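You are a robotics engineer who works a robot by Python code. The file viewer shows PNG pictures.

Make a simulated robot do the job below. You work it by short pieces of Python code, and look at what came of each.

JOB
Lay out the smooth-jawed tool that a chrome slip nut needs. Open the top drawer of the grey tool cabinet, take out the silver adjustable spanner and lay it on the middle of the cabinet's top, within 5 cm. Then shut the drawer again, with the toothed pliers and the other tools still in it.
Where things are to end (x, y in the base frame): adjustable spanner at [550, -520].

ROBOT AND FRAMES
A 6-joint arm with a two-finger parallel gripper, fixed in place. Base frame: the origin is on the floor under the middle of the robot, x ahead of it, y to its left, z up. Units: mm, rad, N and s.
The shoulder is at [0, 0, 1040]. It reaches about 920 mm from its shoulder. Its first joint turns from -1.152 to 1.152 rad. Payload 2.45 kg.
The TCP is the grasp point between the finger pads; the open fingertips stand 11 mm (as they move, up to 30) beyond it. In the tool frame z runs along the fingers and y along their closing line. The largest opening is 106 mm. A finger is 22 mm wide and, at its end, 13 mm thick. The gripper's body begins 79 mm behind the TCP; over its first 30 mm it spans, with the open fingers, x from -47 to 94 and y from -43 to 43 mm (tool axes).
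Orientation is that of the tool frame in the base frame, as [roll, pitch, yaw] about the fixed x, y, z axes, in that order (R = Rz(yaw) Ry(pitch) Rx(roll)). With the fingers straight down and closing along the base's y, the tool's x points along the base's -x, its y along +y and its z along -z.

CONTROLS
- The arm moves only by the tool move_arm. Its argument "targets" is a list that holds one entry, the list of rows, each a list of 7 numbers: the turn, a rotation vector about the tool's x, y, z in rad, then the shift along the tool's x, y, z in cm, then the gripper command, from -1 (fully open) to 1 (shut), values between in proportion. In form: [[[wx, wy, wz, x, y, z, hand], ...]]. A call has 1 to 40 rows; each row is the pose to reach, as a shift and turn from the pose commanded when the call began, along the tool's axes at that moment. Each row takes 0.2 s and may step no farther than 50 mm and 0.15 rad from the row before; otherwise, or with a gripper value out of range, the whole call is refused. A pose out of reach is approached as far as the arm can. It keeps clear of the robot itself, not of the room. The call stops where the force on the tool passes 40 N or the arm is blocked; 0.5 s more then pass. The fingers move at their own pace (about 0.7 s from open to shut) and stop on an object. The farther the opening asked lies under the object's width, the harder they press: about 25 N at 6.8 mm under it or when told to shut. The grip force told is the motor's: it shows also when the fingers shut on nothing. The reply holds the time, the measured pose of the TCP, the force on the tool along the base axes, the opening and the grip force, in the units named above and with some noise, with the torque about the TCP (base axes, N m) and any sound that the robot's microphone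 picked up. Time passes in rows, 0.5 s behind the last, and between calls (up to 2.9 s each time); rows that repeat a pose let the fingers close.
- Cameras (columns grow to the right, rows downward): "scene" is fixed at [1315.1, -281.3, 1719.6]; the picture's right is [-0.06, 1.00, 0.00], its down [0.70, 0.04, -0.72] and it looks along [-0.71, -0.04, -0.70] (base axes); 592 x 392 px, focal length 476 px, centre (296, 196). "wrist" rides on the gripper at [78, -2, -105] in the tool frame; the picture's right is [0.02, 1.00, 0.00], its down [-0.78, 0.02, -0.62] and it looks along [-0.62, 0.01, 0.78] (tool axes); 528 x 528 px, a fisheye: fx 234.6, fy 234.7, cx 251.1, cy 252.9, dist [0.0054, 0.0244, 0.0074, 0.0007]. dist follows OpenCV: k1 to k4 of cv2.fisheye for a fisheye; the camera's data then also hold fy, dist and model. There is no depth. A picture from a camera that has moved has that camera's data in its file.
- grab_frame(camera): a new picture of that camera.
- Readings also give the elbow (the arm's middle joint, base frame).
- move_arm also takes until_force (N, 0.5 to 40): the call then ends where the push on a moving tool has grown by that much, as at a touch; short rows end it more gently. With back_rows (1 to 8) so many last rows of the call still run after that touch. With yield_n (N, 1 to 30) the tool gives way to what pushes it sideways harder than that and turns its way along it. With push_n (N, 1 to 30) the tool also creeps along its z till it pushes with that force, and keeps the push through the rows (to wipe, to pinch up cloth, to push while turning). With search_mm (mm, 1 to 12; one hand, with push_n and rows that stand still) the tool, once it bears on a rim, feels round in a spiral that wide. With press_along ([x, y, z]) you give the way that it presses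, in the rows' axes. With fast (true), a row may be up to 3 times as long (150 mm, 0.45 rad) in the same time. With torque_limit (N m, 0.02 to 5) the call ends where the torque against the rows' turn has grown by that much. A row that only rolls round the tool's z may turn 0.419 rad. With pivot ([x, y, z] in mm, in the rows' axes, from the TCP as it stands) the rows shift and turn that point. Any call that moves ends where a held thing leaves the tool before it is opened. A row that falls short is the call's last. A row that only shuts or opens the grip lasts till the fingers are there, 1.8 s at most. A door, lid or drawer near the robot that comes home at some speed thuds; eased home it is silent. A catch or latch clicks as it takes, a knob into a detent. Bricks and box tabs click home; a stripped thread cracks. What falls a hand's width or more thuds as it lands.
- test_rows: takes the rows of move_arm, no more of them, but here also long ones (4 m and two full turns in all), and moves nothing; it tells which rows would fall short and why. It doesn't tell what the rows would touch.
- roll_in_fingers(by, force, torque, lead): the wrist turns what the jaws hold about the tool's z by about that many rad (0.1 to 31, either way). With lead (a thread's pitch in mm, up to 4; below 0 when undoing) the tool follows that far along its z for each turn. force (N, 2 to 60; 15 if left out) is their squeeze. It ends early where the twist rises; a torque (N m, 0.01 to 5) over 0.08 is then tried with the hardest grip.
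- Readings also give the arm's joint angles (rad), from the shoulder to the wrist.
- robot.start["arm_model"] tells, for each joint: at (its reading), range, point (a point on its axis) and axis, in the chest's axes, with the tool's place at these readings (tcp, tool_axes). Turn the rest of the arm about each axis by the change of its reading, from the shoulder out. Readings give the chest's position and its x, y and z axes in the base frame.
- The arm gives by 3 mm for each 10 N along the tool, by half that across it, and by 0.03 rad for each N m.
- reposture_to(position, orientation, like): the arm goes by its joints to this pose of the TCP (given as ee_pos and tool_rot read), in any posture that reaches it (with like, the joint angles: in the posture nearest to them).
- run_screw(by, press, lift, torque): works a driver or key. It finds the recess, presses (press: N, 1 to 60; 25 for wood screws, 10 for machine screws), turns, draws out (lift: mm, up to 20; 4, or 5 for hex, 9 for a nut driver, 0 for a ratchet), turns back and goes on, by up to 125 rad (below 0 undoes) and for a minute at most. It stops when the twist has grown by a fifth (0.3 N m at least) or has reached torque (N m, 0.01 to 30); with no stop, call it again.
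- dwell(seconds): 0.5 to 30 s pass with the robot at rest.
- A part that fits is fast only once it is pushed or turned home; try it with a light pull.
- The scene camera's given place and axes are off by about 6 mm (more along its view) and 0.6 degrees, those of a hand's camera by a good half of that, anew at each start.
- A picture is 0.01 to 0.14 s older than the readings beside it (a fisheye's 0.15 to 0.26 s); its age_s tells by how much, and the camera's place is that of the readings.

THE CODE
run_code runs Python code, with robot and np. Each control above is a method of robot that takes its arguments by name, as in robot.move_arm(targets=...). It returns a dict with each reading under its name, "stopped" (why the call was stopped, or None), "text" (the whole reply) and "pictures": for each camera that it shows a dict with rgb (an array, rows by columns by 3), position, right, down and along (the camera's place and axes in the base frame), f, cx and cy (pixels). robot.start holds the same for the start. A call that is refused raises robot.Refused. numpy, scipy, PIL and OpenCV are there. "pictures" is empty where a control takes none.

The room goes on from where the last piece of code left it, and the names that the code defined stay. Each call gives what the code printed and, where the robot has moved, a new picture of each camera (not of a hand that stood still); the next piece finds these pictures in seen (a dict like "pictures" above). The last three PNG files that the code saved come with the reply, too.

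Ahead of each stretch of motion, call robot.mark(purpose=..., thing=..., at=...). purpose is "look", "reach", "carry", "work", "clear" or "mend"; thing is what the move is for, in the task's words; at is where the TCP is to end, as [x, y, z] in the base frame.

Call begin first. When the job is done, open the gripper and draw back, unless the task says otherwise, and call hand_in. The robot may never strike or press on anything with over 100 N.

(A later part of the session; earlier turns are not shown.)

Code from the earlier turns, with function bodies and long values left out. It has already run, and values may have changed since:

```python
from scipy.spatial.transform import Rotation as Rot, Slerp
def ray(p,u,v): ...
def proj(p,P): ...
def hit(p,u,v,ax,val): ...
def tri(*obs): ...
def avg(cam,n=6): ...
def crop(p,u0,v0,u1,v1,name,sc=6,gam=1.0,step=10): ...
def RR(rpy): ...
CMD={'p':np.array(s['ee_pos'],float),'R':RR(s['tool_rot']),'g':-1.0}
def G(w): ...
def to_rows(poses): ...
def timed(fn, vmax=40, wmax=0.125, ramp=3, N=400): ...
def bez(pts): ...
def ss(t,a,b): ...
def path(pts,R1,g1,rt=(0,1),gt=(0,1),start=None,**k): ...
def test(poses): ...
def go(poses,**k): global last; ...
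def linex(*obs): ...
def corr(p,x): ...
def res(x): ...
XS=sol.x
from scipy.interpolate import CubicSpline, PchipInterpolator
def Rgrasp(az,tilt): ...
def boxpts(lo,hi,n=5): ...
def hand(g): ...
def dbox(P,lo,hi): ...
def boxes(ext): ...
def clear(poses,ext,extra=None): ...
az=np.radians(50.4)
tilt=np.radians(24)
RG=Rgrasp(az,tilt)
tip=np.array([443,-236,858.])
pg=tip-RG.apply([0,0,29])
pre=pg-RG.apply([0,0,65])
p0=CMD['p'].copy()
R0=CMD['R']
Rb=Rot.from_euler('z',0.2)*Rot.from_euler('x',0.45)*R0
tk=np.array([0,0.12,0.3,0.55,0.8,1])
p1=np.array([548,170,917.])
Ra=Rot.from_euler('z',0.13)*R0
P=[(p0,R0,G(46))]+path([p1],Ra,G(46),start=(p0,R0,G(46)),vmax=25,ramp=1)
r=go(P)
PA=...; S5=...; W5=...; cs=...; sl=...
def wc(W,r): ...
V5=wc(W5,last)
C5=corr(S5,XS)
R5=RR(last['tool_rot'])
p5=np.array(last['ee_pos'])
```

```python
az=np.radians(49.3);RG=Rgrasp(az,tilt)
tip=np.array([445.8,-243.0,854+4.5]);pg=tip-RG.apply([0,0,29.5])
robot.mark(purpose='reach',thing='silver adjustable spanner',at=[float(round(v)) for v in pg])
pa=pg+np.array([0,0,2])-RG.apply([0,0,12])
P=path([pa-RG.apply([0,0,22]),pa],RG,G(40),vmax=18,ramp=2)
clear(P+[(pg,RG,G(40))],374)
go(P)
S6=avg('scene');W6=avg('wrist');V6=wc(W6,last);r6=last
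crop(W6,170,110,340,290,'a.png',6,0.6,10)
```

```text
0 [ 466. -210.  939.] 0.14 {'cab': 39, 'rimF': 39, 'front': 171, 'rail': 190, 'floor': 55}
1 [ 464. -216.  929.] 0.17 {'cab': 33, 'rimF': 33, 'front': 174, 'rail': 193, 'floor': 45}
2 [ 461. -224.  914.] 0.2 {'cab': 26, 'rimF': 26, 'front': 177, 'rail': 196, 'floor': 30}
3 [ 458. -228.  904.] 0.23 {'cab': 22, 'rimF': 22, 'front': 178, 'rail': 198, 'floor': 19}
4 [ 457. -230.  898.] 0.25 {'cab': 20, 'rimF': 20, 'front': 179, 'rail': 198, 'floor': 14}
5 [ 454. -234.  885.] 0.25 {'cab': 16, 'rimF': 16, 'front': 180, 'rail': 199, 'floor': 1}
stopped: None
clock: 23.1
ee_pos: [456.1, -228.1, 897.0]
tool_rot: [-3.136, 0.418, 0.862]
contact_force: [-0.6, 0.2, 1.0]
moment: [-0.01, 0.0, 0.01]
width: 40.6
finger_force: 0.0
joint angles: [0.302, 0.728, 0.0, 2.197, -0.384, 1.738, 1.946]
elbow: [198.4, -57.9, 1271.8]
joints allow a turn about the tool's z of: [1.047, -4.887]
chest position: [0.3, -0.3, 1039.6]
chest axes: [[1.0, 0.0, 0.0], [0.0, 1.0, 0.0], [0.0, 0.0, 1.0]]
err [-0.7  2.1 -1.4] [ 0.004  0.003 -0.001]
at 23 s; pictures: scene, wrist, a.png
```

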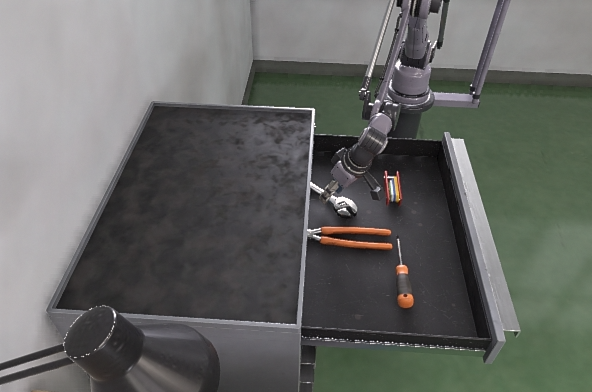

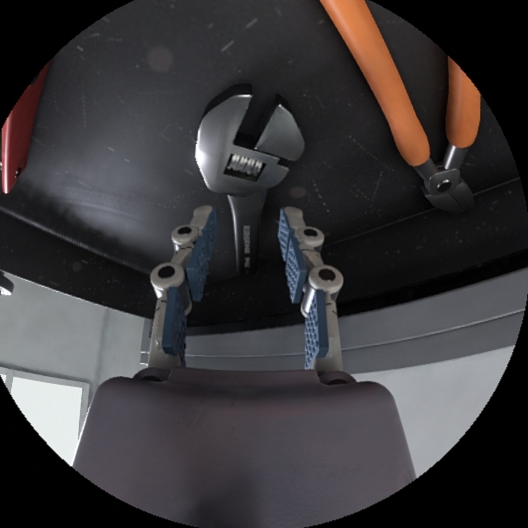

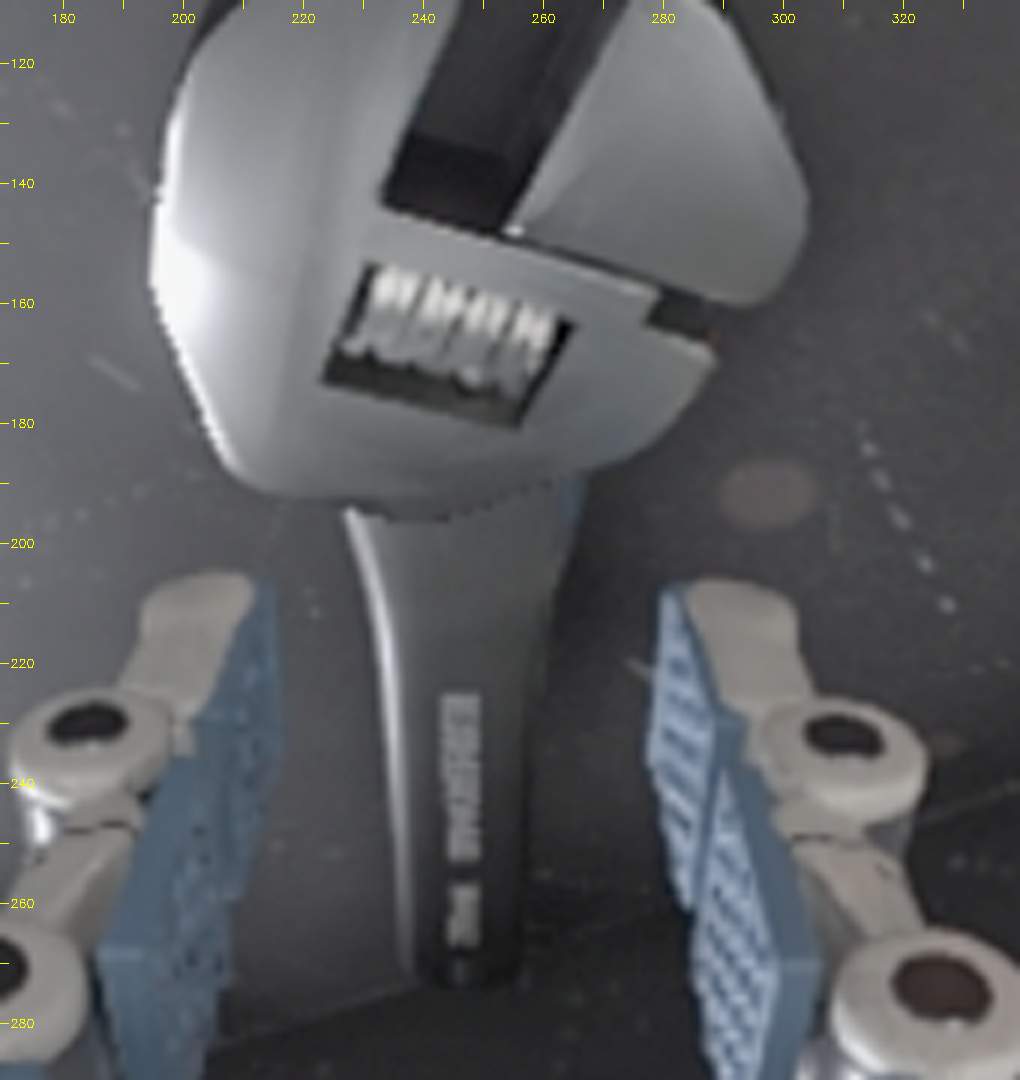

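```python
print('spot1',tri((V5,204,74),(V6,159.5,59)),'spot2',tri((V5,294.5,173.5),(V6,297.3,191.5)))
print('win',tri((V5,242.7,155.3),(V6,222.8,173)),tri((V5,264.5,162),(V6,256,180.7)),'jaw',tri((V5,251.7,134.5),(V6,233,143.5)),'text',tri((V5,255.3,199),(V6,246.2,225.3)))
R6=RR(r6['tool_rot']);p6=np.array(r6['ee_pos'])
print('lowest tip corner',p6+R6.apply([11,0,29]))
print('neck',hit(V6,246,195,2,865))
```

```text
spot1 (array([ 487.7, -140.4,  861.9]), [0.1, 0.1]) spot2 (array([ 480.5, -253.4,  850.1]), [0.4, 0.4])
win (array([ 471.7, -194.9,  876.1]), [0.6, 0.6]) (array([ 475.9, -214.5,  868.4]), [0.3, 0.3]) jaw (array([ 487.7, -184.6,  877.6]), [0.5, 0.5]) text (array([ 445.2, -242.8,  869.1]), [0.6, 0.6])
lowest tip corner [ 454.85797258 -229.29936915  866.03197001]
neck [ 461.66206613 -222.37277026  865.        ]
at 23 s; pictures: none, as the robot has not moved
```

```python
a=np.array([np.cos(az),np.sin(az),0]);c=CMD['p'].copy()
P=[(c+(np.array([0,0,-20.])-3*a)*i/8,RG,G(40)) for i in range(1,9)]
P.append((P[-1][0]+[0,0,2.0],RG,G(40)))
r=go(P,until_force=4,back_rows=1)
```

```text
stopped: None
clock: 25.7
ee_pos: [455.4, -231.0, 884.9]
tool_rot: [-3.136, 0.418, 0.862]
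contact_force: [-0.1, -0.4, 0.8]
moment: [0.01, 0.0, -0.02]
width: 40.6
finger_force: 0.1
joint angles: [0.305, 0.752, 0.0, 2.231, -0.384, 1.737, 1.944]
elbow: [200.5, -62.8, 1271.1]
joints allow a turn about the tool's z of: [1.047, -4.887]
a touch in row 8; it went on from row 9
chest position: [0.3, -0.3, 1039.6]
chest axes: [[1.0, 0.0, 0.0], [0.0, 1.0, 0.0], [0.0, 0.0, 1.0]]
err [0.5 1.5 4.5] [ 0.004  0.003 -0.001]
at 26 s; pictures: scene, wrist
```

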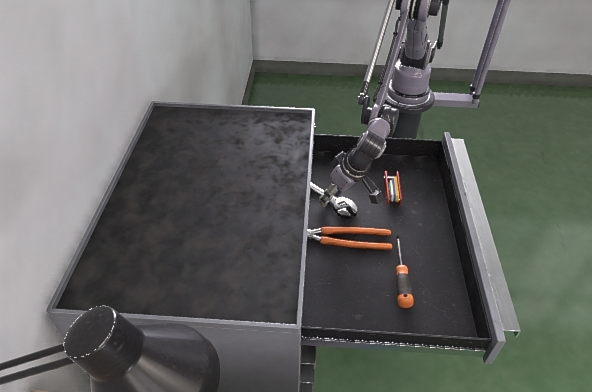

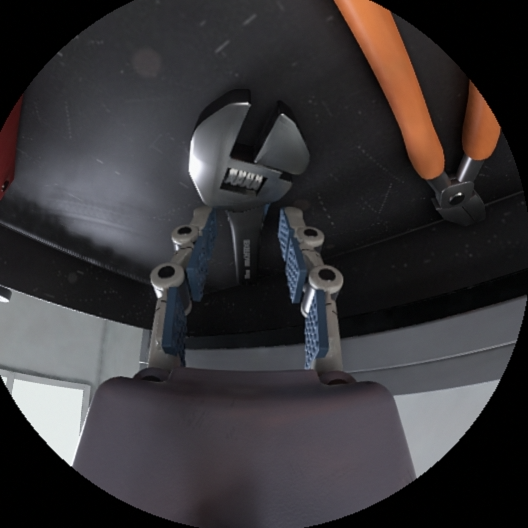

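```python
CMD['p']=np.array(r['ee_pos'],float)
r=go([(CMD['p'].copy(),RG,1.0)])
r7=r;S7=avg('scene');W7=avg('wrist');V7=wc(W7,r)
crop(W7,160,80,340,300,'a.png',5,0.6,10)
crop(S7,290,130,400,240,'b.png',8,0.8)
```

```text
stopped: None
clock: 26.5
ee_pos: [455.3, -230.8, 885.0]
tool_rot: [-3.137, 0.417, 0.862]
contact_force: [-1.1, 1.1, 0.7]
mean force: [0.07, 0.17, 0.1]
moment: [0.01, -0.07, 0.02]
width: 26.0
finger_force: 25.1
joint angles: [0.304, 0.75, 0.0, 2.231, -0.384, 1.737, 1.944]
elbow: [200.5, -62.8, 1271.1]
joints allow a turn about the tool's z of: [1.047, -4.887]
chest position: [0.3, -0.3, 1039.6]
chest axes: [[1.0, 0.0, 0.0], [0.0, 1.0, 0.0], [0.0, 0.0, 1.0]]
err [-0.1  0.2  0.1] [ 0.004  0.002 -0.   ]
at 27 s; pictures: scene, wrist, a.png, b.png
```

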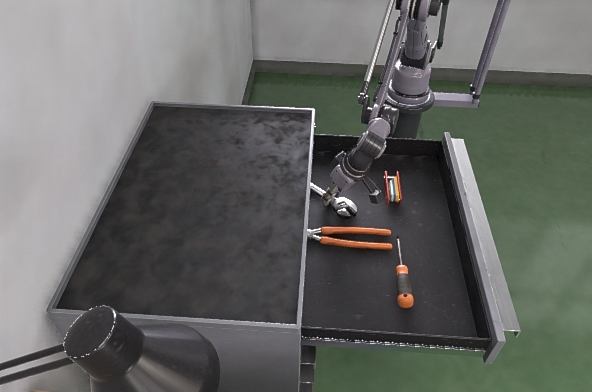

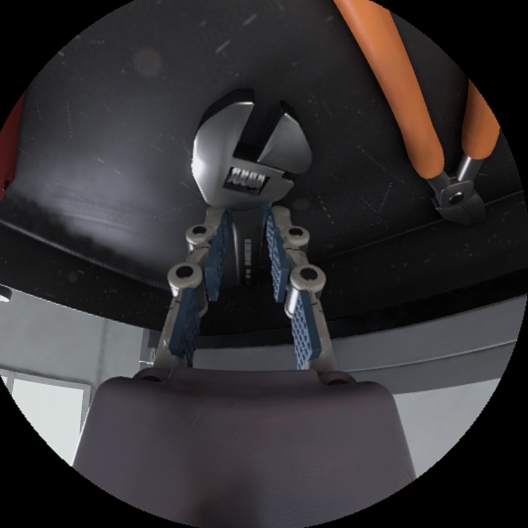

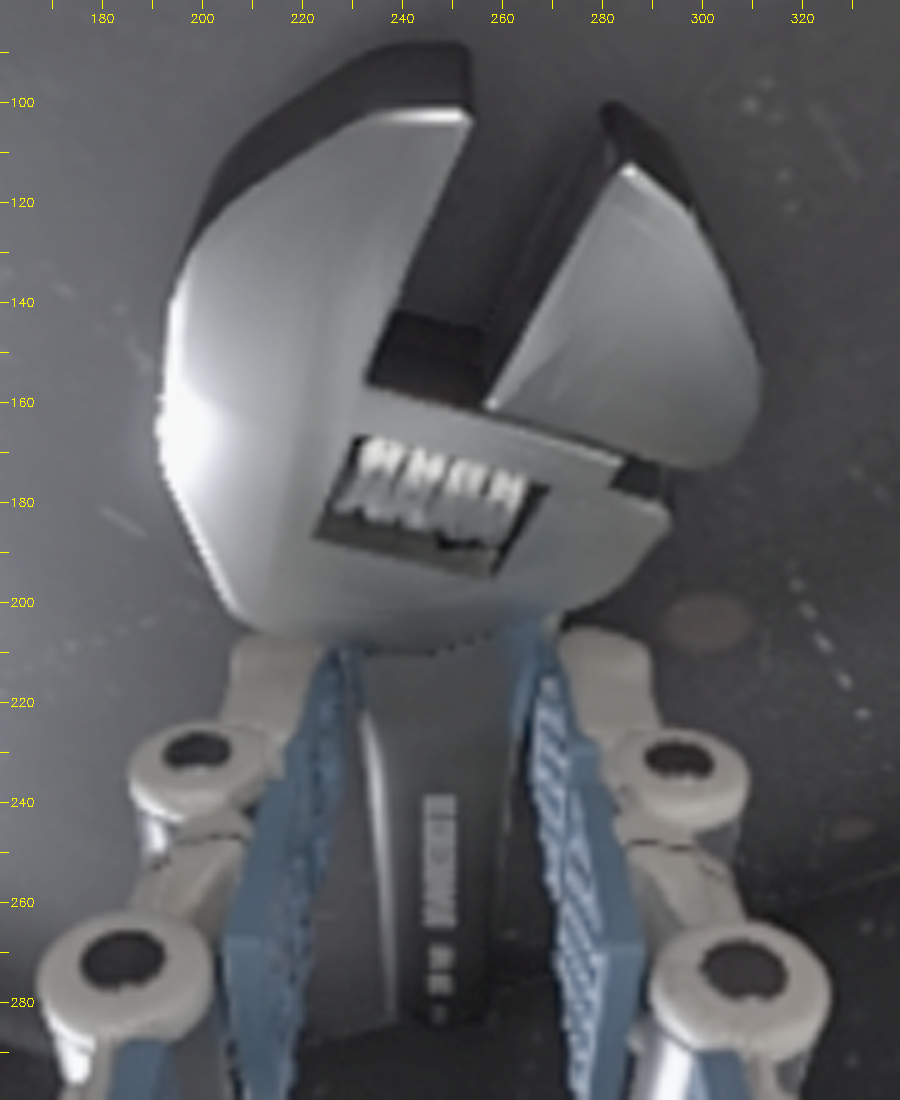

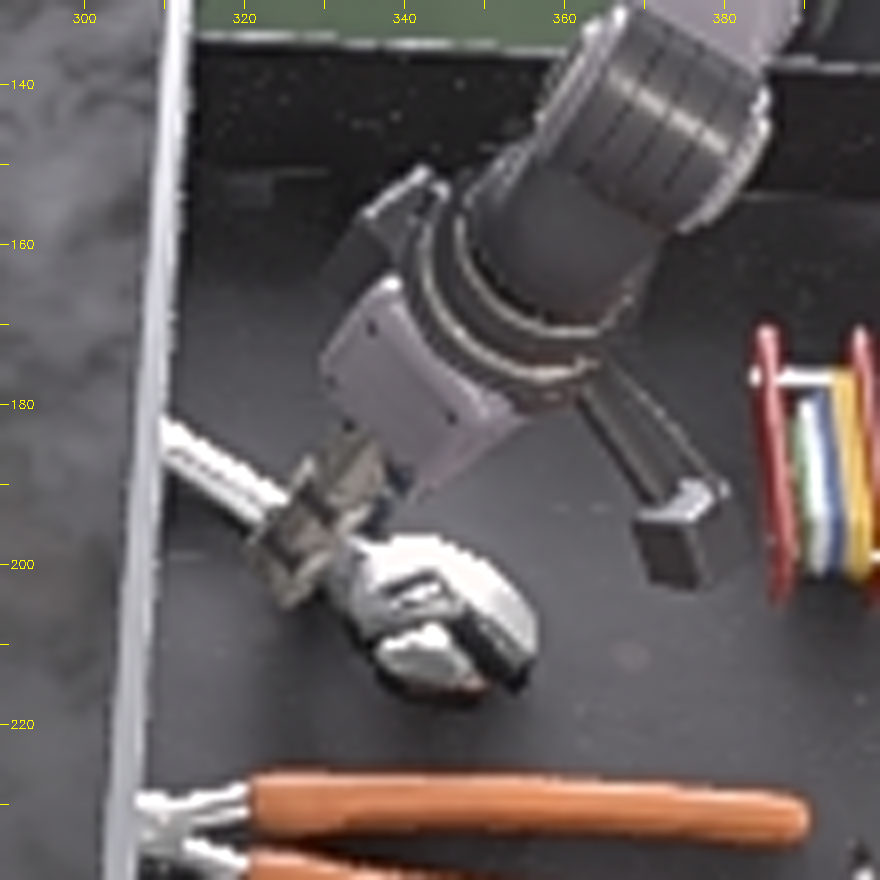

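```python
pg=CMD['p'].copy()
robot.mark(purpose='carry',thing='silver adjustable spanner',at=[539,-502,991])
P=path([pg+[0,3,28],pg+[0,55,28],pg+[0,68,48]],RG,1.0,vmax=16,ramp=2)
r=go(P)
r8=r;S8=avg('scene');W8=avg('wrist');V8=wc(W8,r)
crop(W8,160,80,340,300,'a.png',5,0.6,10)
crop(S8,290,120,420,240,'b.png',8,0.8)
```

```text
stopped: None
clock: 28.6
ee_pos: [455.1, -162.4, 933.0]
tool_rot: [-3.136, 0.416, 0.861]
contact_force: [-0.5, -0.7, -2.5]
moment: [0.03, -0.01, -0.01]
width: 26.0
finger_force: 24.7
joint angles: [0.18, 0.618, 0.0, 2.135, -0.361, 1.782, 2.061]
elbow: [179.7, -32.3, 1294.1]
joints allow a turn about the tool's z of: [0.873, -5.061]
chest position: [0.3, -0.3, 1039.6]
chest axes: [[1.0, 0.0, 0.0], [0.0, 1.0, 0.0], [0.0, 0.0, 1.0]]
err [-0.3  0.6  0.1] [ 0.006  0.002 -0.002]
at 29 s; pictures: scene, wrist, a.png, b.png
```

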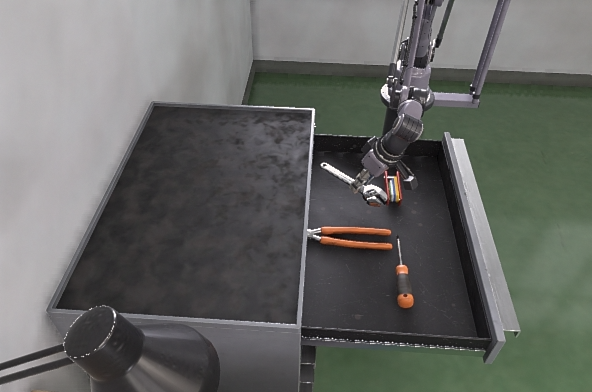

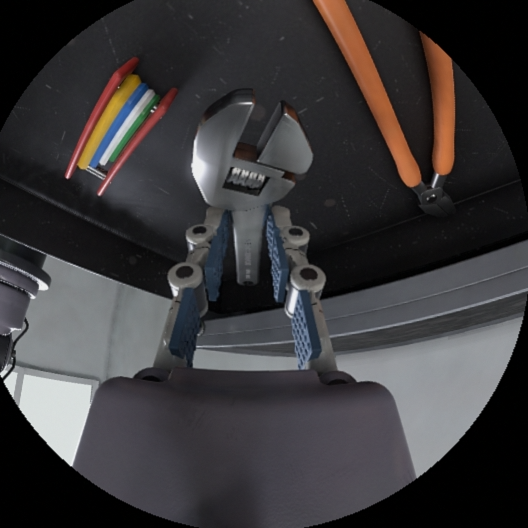

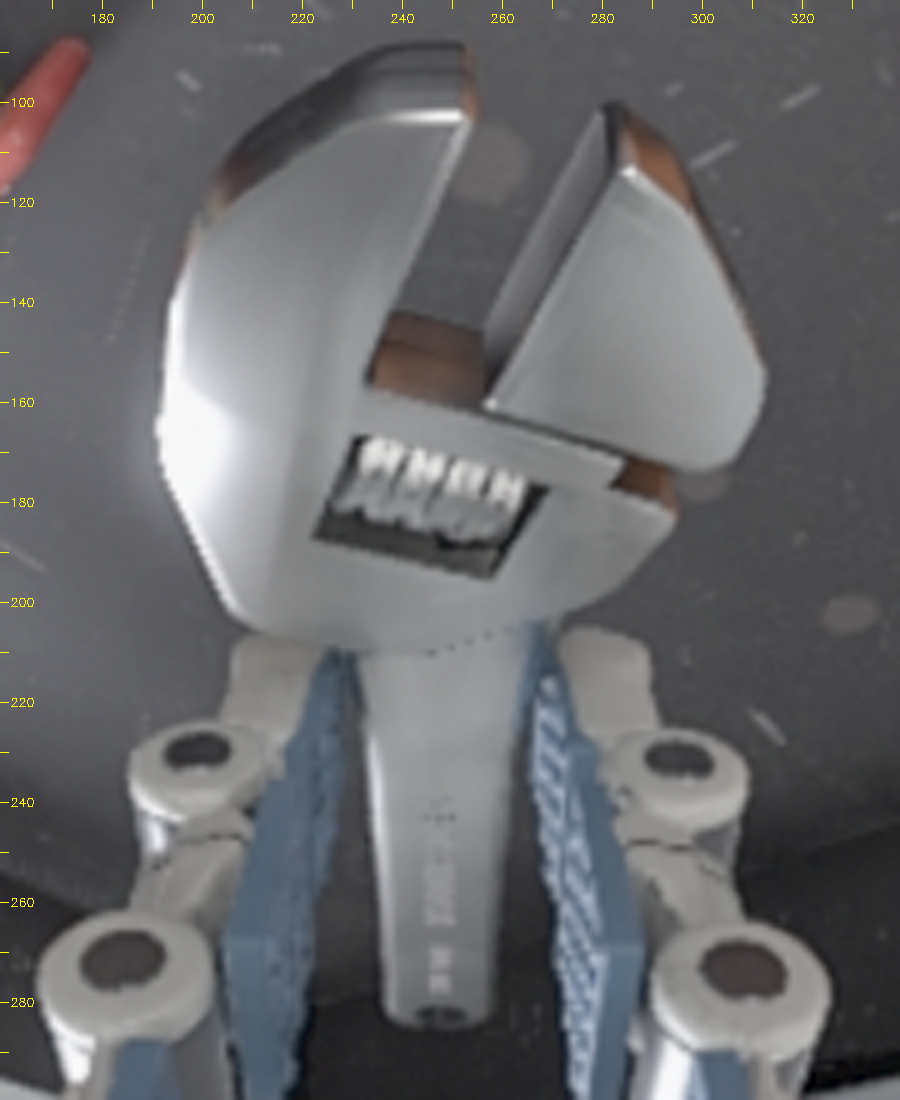

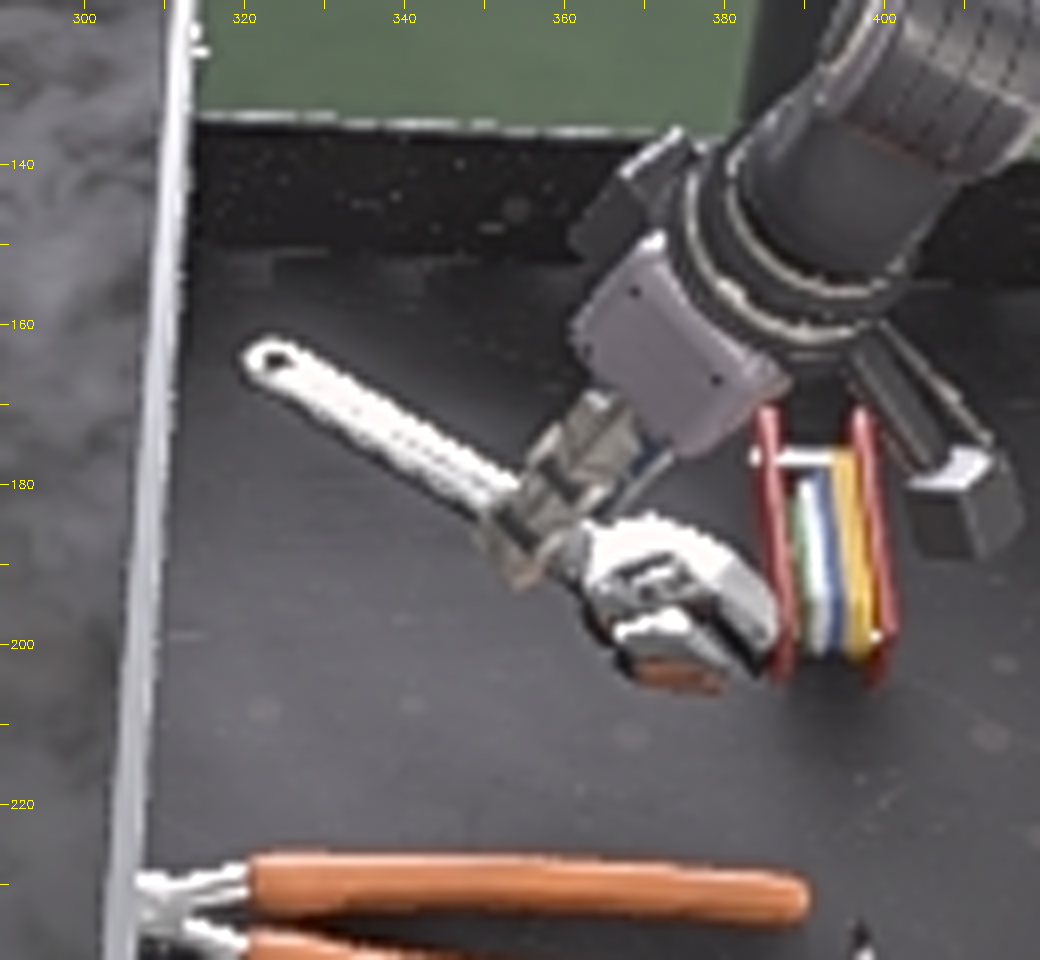

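```python
azp=np.radians(112);RP=Rgrasp(azp,tilt);ap=np.array([np.cos(azp),np.sin(azp),0])
pp=np.array([550,-520,990.])+18*ap
c=CMD['p'].copy()
cs=PchipInterpolator([0,0.17,0.32,0.6,0.86,1],[c,c+[1,0,85],[462,-200,1047],[500,-355,1047],[pp[0]-2,pp[1]+10,1036],pp+[0,0,12]])
sl=Slerp([0,0.27,0.86,1],Rot.concatenate([RG,RG,RP,RP]))
P=timed(lambda t:(cs(t),sl(t),1.0),vmax=28,wmax=0.11,ramp=3)
b=np.array([-a[1],a[0],0])
SP=RG.inv().apply(np.array([s_*a+w*b+[0,0,h] for s_,W_ in [(-132,10),(-100,10),(-70,10),(-40,10),(0,12),(35,32),(73,15)] for w in(-W_,W_) for h in(-32,-18)]))
t=robot.test_rows(targets=[to_rows(P+[(pp-[0,0,12],RP,1)])])['text'];print(t)
B=boxes(374)
cl=[int(min(dbox(p+R.apply(np.vstack([SP,hand(G(26))])),*bb) for bb in B.values())) for p,R,g in P];print(cl)
if 'every row' in t and min(cl[:-3])>=20:
    robot.mark(purpose='carry',thing='silver adjustable spanner',at=[float(round(v)) for v in pp])
    r=go(P)
    if not r['stopped'] and r['width']>15:
        c=CMD['p'].copy()
        r=go([(c-[0,0,3.*i],RP,1.0) for i in range(1,9)],until_force=3)
    S9=avg('scene');W9=avg('wrist')
    crop(W9,160,80,340,300,'a.png',5,0.6,10)
    crop(S9,140,110,290,250,'b.png',7,0.8)
```

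```text
every row is in reach
[19, 19, 19, 19, 28, 39, 42, 42, 42, 42, 42, 42, 41, 46, 55, 53, 50, 46, 32, 18, 12]
at 29 s; pictures: scene, wrist
```

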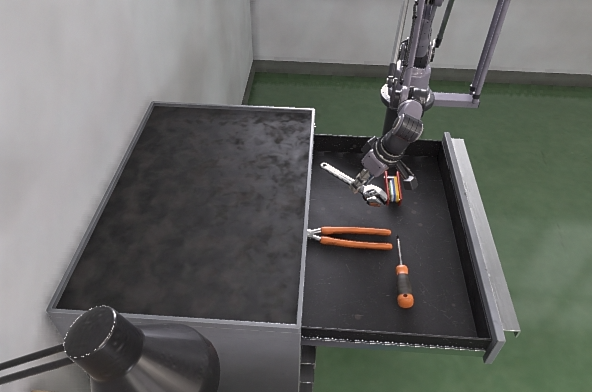

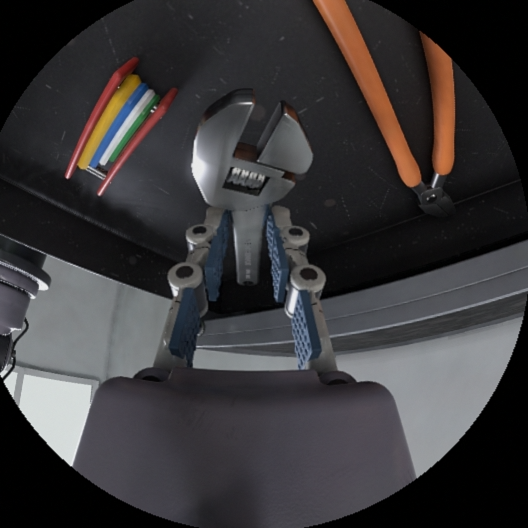

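```python
robot.mark(purpose='carry',thing='silver adjustable spanner',at=[float(round(v)) for v in pp])
r=go(P)
if not r['stopped'] and r['width']>15:
    c=CMD['p'].copy()
    r=go([(c-[0,0,3.*i],RP,1.0) for i in range(1,9)],until_force=3)
S9=avg('scene');W9=avg('wrist')
crop(W9,160,80,340,300,'a.png',5,0.6,10)
crop(S9,140,110,290,250,'b.png',7,0.8)
```

```text
stopped: None
clock: 33.1
ee_pos: [542.4, -503.1, 1000.7]
tool_rot: [-3.139, 0.409, 1.959]
contact_force: [0.0, 0.3, -2.2]
moment: [0.07, 0.03, 0.02]
width: 26.0
finger_force: 24.8
joint angles: [0.688, 1.066, 0.0, 1.508, -0.206, 1.215, 0.534]
elbow: [214.0, -174.6, 1192.5]
joints allow a turn about the tool's z of: [2.443, -3.491]
chest position: [0.3, -0.3, 1039.6]
chest axes: [[1.0, 0.0, 0.0], [0.0, 1.0, 0.0], [0.0, 0.0, 1.0]]
err [-0.9  0.2 -1.3] [0.008 0.006 0.003]
stopped: stopped in row 5: the force on the tool changed by as much as was asked; the commanded pose now lies on the row's line, as far along as the tool got
clock: 34.6
ee_pos: [543.2, -503.2, 993.6]
tool_rot: [3.14, 0.414, 1.957]
contact_force: [0.4, 0.3, -2.9]
moment: [0.0, -0.01, -0.03]
width: 26.0
finger_force: 25.0
joint angles: [0.689, 1.052, 0.0, 1.552, -0.206, 1.208, 0.534]
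elbow: [211.4, -171.9, 1197.5]
joints allow a turn about the tool's z of: [2.443, -3.491]
chest position: [0.3, -0.3, 1039.6]
chest axes: [[1.0, 0.0, 0.0], [0.0, 1.0, 0.0], [0.0, 0.0, 1.0]]
stopped in row 5: the force on the tool changed by as much as was asked; the commanded pose now lies on the row's line, as far along as the tool got
err [-0.1  0.1 15.6] [0.005 0.    0.003]
at 35 s; pictures: scene, wrist, a.png, b.png
```

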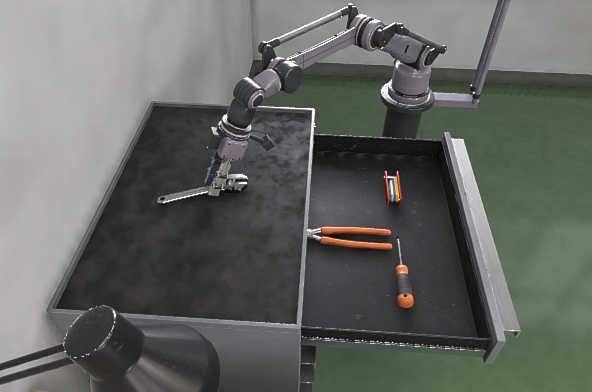

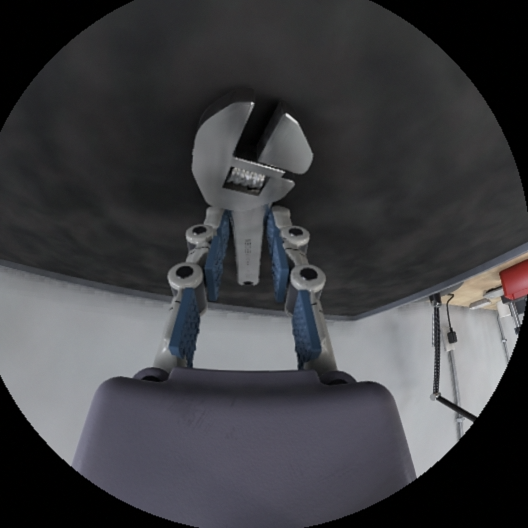

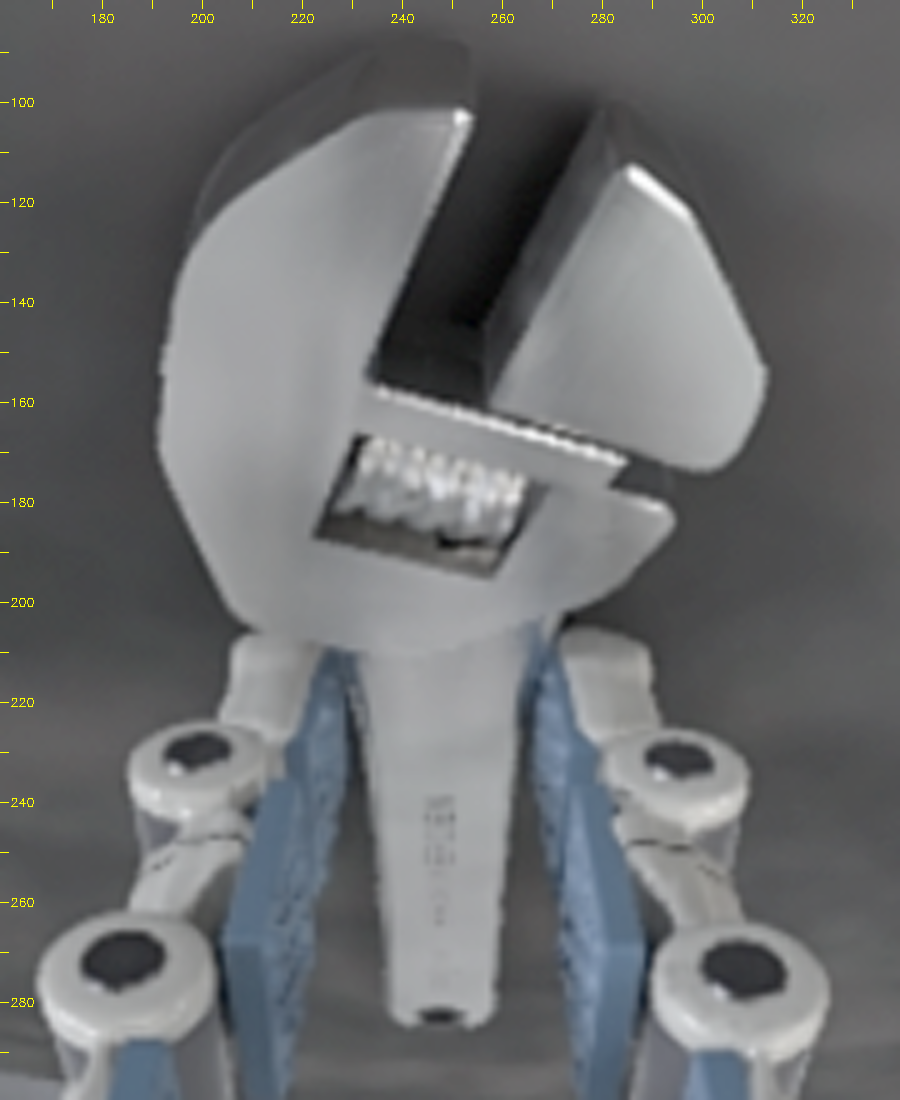

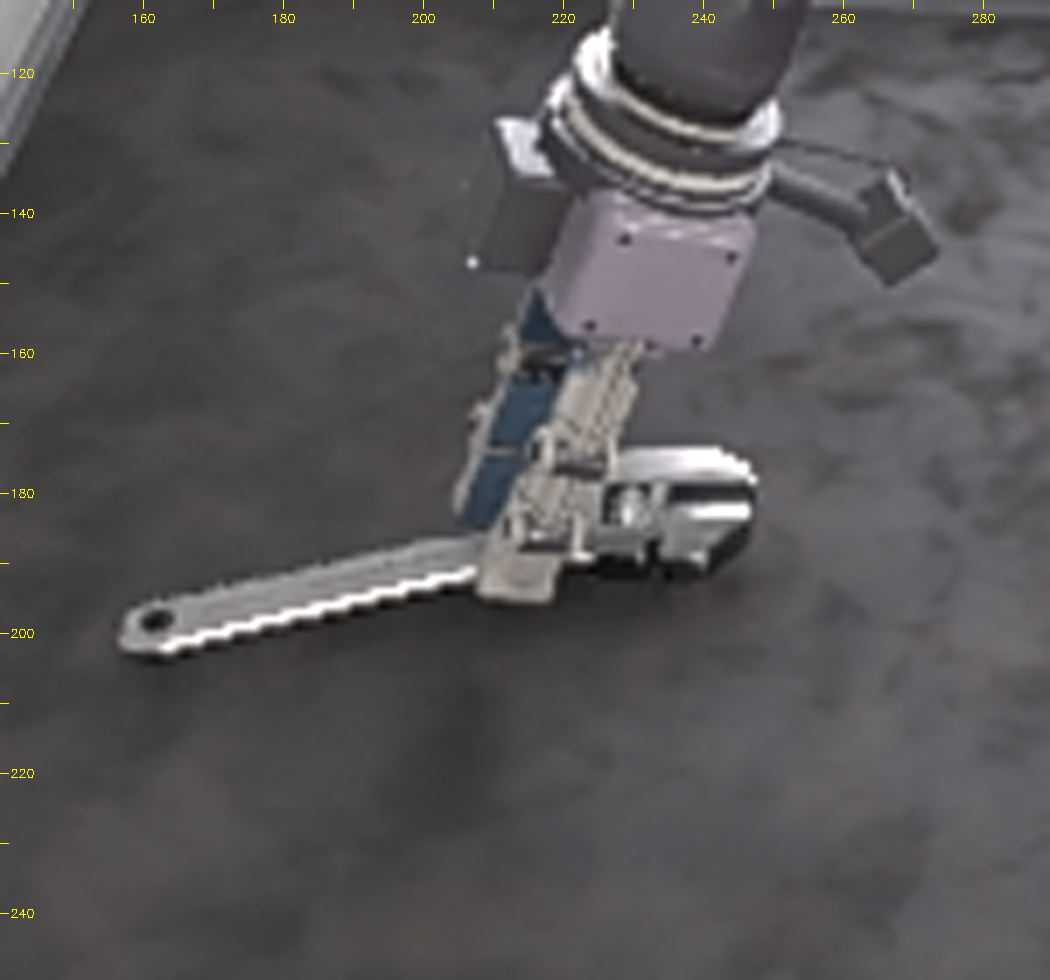

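```python
CMD['R']=RP
c=CMD['p'].copy()-[0,0,1.2]
RS=Rgrasp(np.pi/2,np.radians(45))
up=c+np.array([0,0,40])+14*ap
P1=[(c,RP,1.0),(c,RP,G(46))]+path([up],RP,G(46),start=(c,RP,G(46)),vmax=22,ramp=1)
ps=np.array([550,168,928.])
cs=PchipInterpolator([0,0.2,0.6,0.82,0.92,1],[up,[541,-380,1050],[547,-20,1030],[550,135,1000],[550,168,965],ps])
sl=Slerp([0,0.1,0.85,1],Rot.concatenate([RP,RP,RS,RS]))
P2=timed(lambda t:(cs(t),sl(t),G(46)),vmax=42,ramp=3)
t=robot.test_rows(targets=[to_rows(P1+P2+[(np.array([550,y,928.]),RS,0) for y in(0,-120,-235)])])['text'];print(t)
cl=[int(min(dbox(p+R.apply(hand(g)),*bb) for bb in B.values())) for p,R,g in P2];print(cl)
if 'every row' in t and min(cl)>=14:
    robot.mark(purpose='clear',thing='silver adjustable spanner',at=[float(round(v)) for v in up])
    r=go(P1)
    if not r['stopped']:
        robot.mark(purpose='reach',thing='top drawer of the grey tool cabinet',at=[550,168,928])
        r=go(P2)
    S10=avg('scene');W10=avg('wrist');C10=corr(S10,XS)
    crop(S10,140,100,592,380,'b.png',3,0.8,20)
```

```text
every row is in reach
[45, 50, 56, 59, 59, 44, 43, 57, 81, 114, 123, 108, 102, 89, 61, 48, 46, 35, 23, 18, 18]
stopped: None
clock: 36.2
ee_pos: [536.9, -490.0, 1031.6]
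tool_rot: [-3.141, 0.414, 1.957]
contact_force: [-0.3, 0.2, -0.5]
moment: [-0.01, -0.01, 0.0]
width: 46.1
finger_force: 0.1
joint angles: [0.679, 0.983, 0.0, 1.478, -0.209, 1.211, 0.545]
elbow: [200.0, -162.0, 1213.1]
joints allow a turn about the tool's z of: [2.443, -3.491]
chest position: [0.3, -0.3, 1039.6]
chest axes: [[1.0, 0.0, 0.0], [0.0, 1.0, 0.0], [0.0, 0.0, 1.0]]
err [-1.1  0.2 -0.8] [0.004 0.002 0.002]
stopped: None
clock: 40.7
ee_pos: [547.8, 168.1, 929.0]
tool_rot: [3.139, 0.781, 1.573]
contact_force: [0.4, -0.4, 0.0]
moment: [0.02, 0.01, 0.01]
width: 46.1
finger_force: 0.1
joint angles: [-0.538, 1.049, 0.0, 1.944, -0.705, 1.937, 1.97]
elbow: [232.2, 136.5, 1195.3]
joints allow a turn about the tool's z of: [1.047, -4.887]
chest position: [0.3, -0.3, 1039.6]
chest axes: [[1.0, 0.0, 0.0], [0.0, 1.0, 0.0], [0.0, 0.0, 1.0]]
err [-2.2  0.1  1. ] [ 0.004 -0.002  0.004]
at 41 s; pictures: scene, wrist, b.png
```

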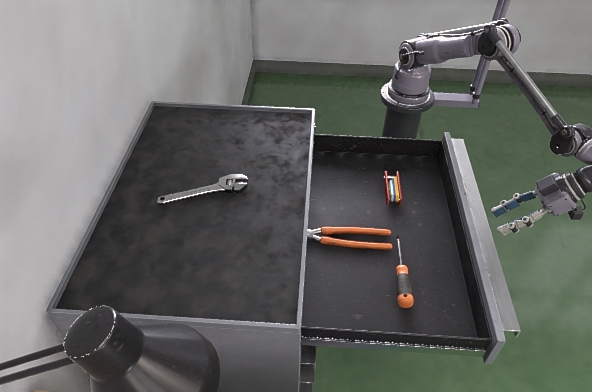

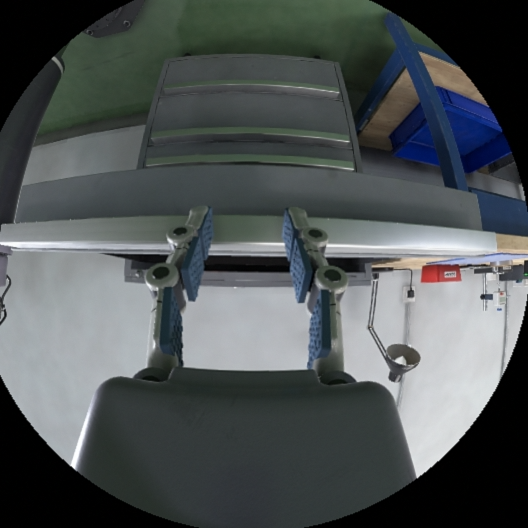

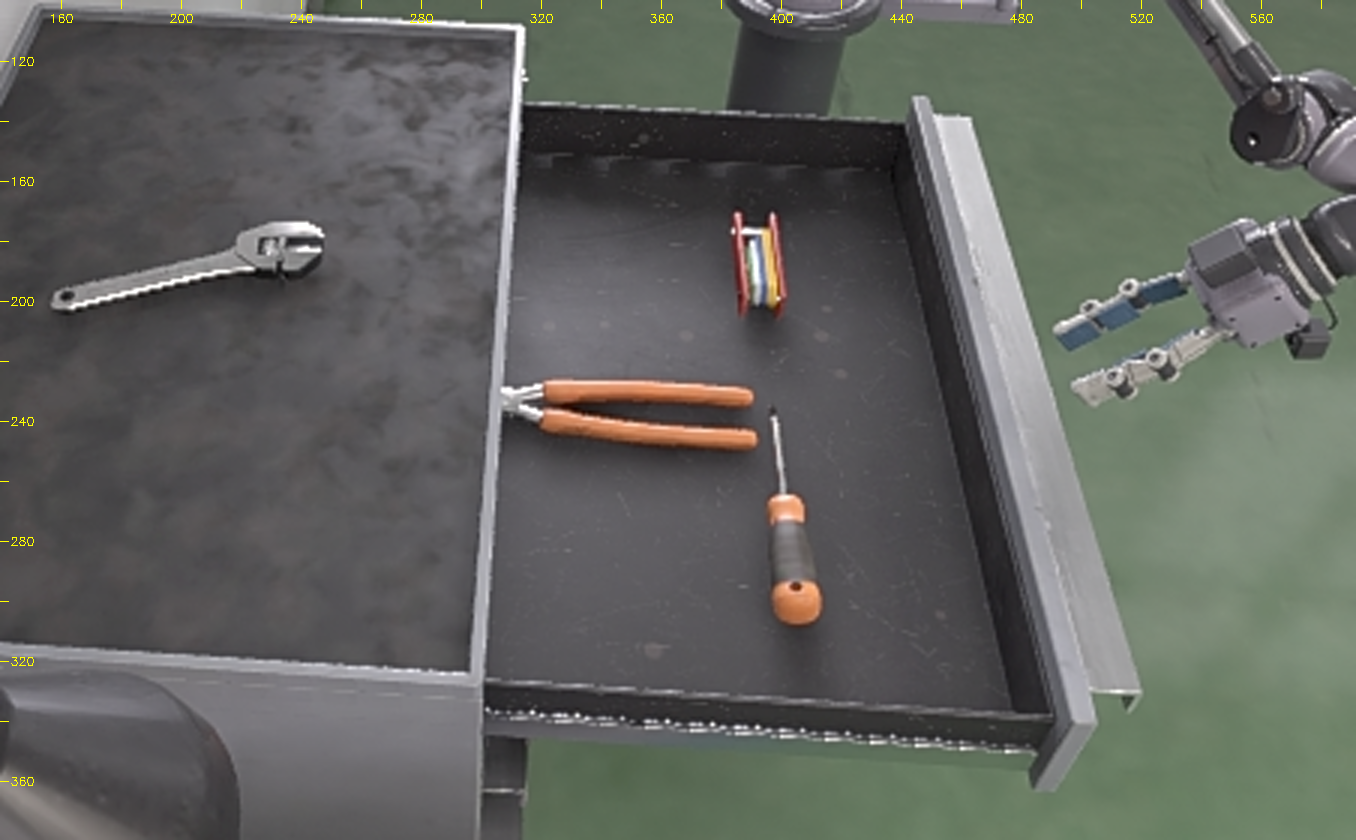

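```python
e1,e2=hit(C10,157,200,2,970),hit(C10,247,181,2,974);print('spanner ends',e1.round(),e2.round(),'middle',((e1+e2)/2).round())
robot.mark(purpose='work',thing='top drawer of the grey tool cabinet',at=[550,-225,928])
st=np.array([7,8,7,7,10,15,20]+[24]*10+[21,17,12,7],float)
ys=168-np.cumsum(st);print(ys[-1])
r=go([(np.array([550,y,928.]),RS,G(46)) for y in ys])
if not r['stopped']:
    r=go([(np.array([550,ys[-1]-3.5*i,928.]),RS,G(46)) for i in range(1,11)],until_force=16)
S11=avg('scene');W11=avg('wrist')
crop(S11,270,290,350,392,'a.png',10)
crop(S11,280,90,400,260,'b.png',6)
```

```text
spanner ends [ 594. -623.  970.] [ 522. -432.  974.] middle [ 558. -527.  972.]
-203.0
stopped: None
clock: 45.4
ee_pos: [549.9, -201.4, 927.0]
tool_rot: [-3.141, 0.778, 1.57]
contact_force: [-0.9, 3.1, 0.6]
moment: [0.02, 0.05, -0.07]
width: 46.1
finger_force: 0.7
joint angles: [0.079, 0.784, 0.0, 2.21, -0.775, 1.515, 1.515]
elbow: [218.4, -16.2, 1261.0]
joints allow a turn about the tool's z of: [1.396, -4.538]
chest position: [0.3, -0.2, 1039.6]
chest axes: [[1.0, 0.0, 0.0], [0.0, 1.0, -0.0001], [0.0, 0.0001, 1.0]]
err [-0.1  1.6 -1. ] [ 0.007  0.    -0.001]
stopped: stopped in row 10: the force on the tool changed by as much as was asked; the commanded pose now lies on the row's line, as far along as the tool got
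clock: 48.0
ee_pos: [550.2, -226.2, 928.6]
tool_rot: [-3.139, 0.773, 1.571]
contact_force: [-1.0, 2.6, -0.3]
moment: [0.01, 0.01, 0.0]
width: 46.1
finger_force: 0.0
joint angles: [0.124, 0.789, 0.0, 2.201, -0.77, 1.485, 1.482]
elbow: [222.3, -28.3, 1259.0]
joints allow a turn about the tool's z of: [1.396, -4.363]
chest position: [0.3, -0.3, 1039.6]
chest axes: [[1.0, 0.0, 0.0], [0.0, 1.0, 0.0], [0.0, 0.0, 1.0]]
heard: click
stopped in row 10: the force on the tool changed by as much as was asked; the commanded pose now lies on the row's line, as far along as the tool got
err [ 0.2 11.8  0.6] [ 0.012  0.002 -0.002]
at 48 s; pictures: scene, wrist, a.png, b.png
```

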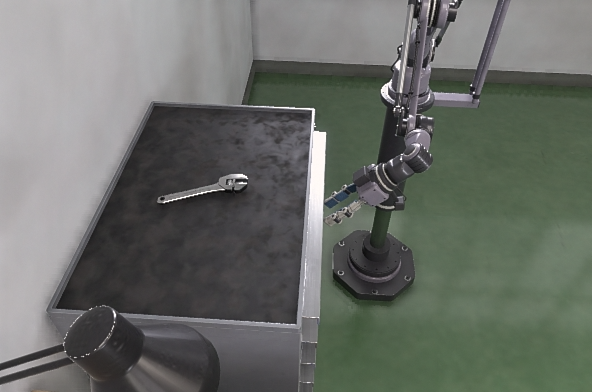

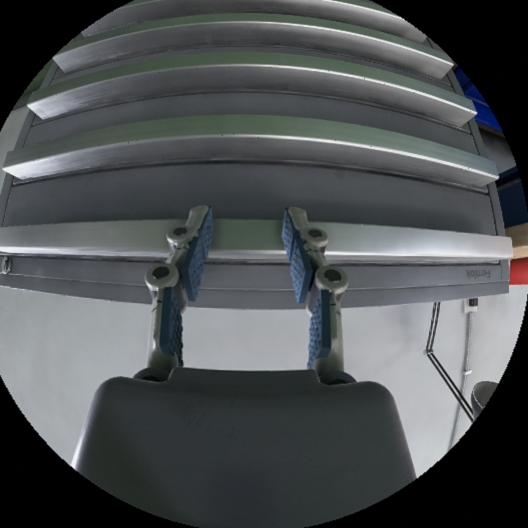

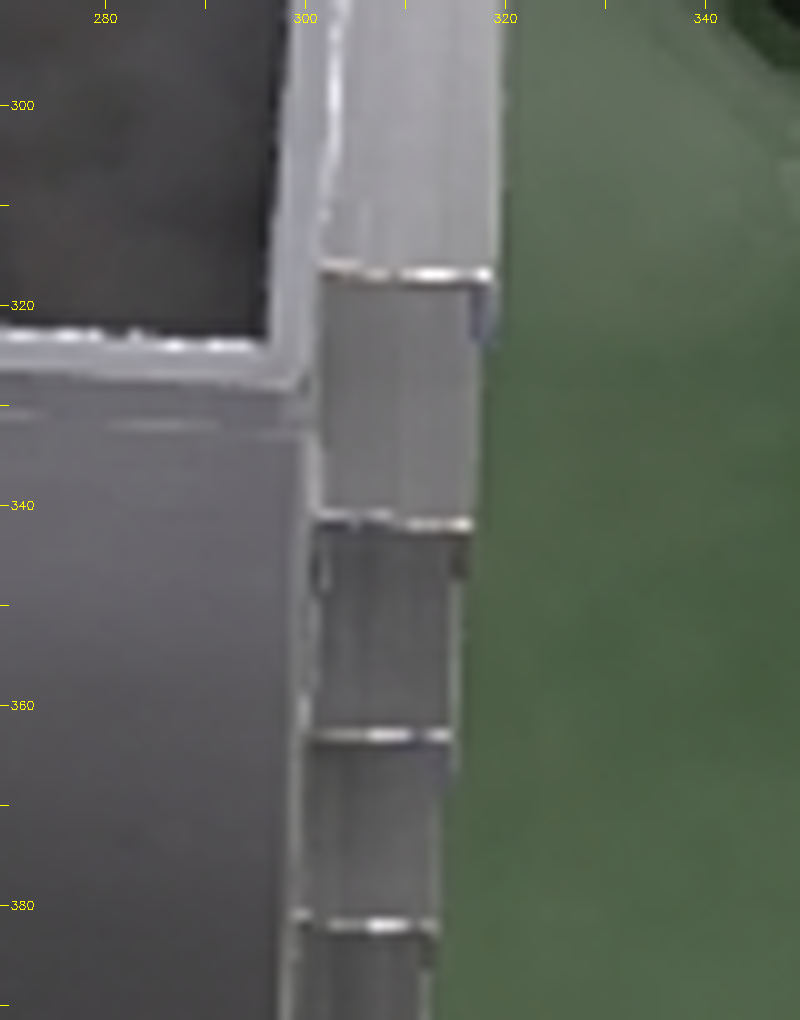

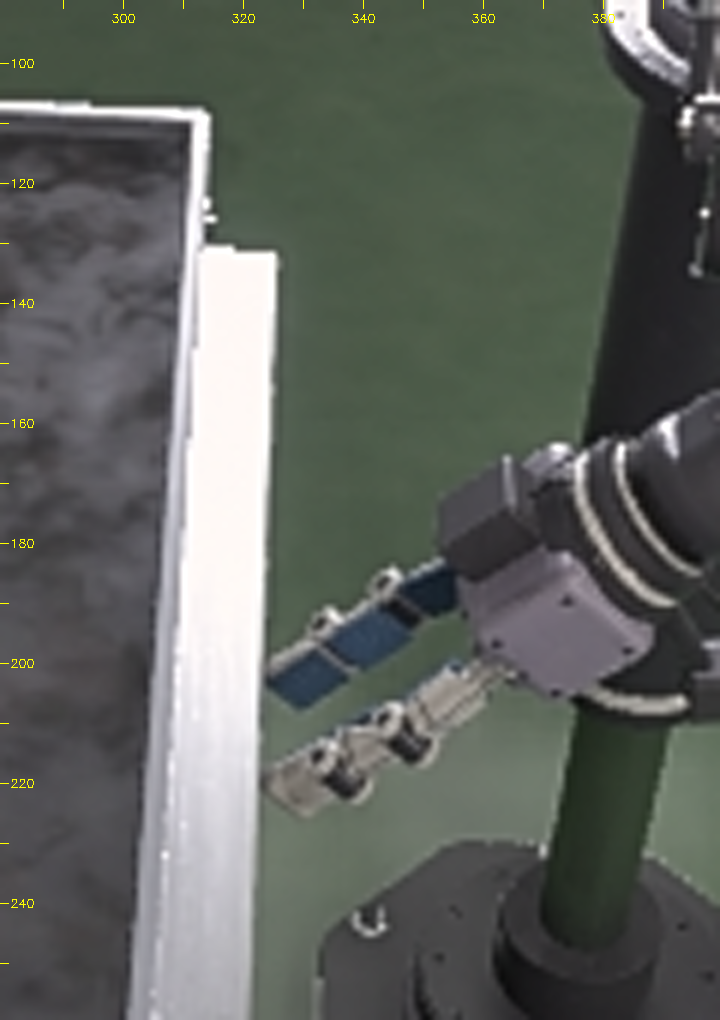

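```python
robot.mark(purpose='clear',thing='top drawer of the grey tool cabinet',at=[535,-100,1030])
r=go(path([[550,-175,945],[535,-100,1030]],CMD['R'],-1.0,gt=(0.15,0.9),vmax=32,ramp=2))
S12=avg('scene');C12=corr(S12,XS)
crop(S12,40,90,350,392,'a.png',4,0.8,20)
print('target pixel',proj(C12,[550,-520,968]).round(1))
```

```text
stopped: None
clock: 49.9
ee_pos: [533.1, -99.6, 1028.7]
tool_rot: [3.139, 0.782, 1.57]
contact_force: [-0.1, -0.1, -0.3]
moment: [-0.02, 0.01, 0.01]
width: 105.6
finger_force: 0.1
joint angles: [-0.112, 0.578, 0.0, 1.97, -0.778, 1.646, 1.651]
elbow: [168.3, 17.2, 1304.0]
joints allow a turn about the tool's z of: [1.222, -4.538]
chest position: [0.3, -0.3, 1039.6]
chest axes: [[1.0, 0.0, 0.0], [0.0, 1.0, 0.0], [0.0, 0.0, 1.0]]
err [-1.9  0.4 -1.3] [-0.009 -0.004  0.003]
target pixel [207.  189.3]
at 50 s; pictures: scene, wrist, a.png
```

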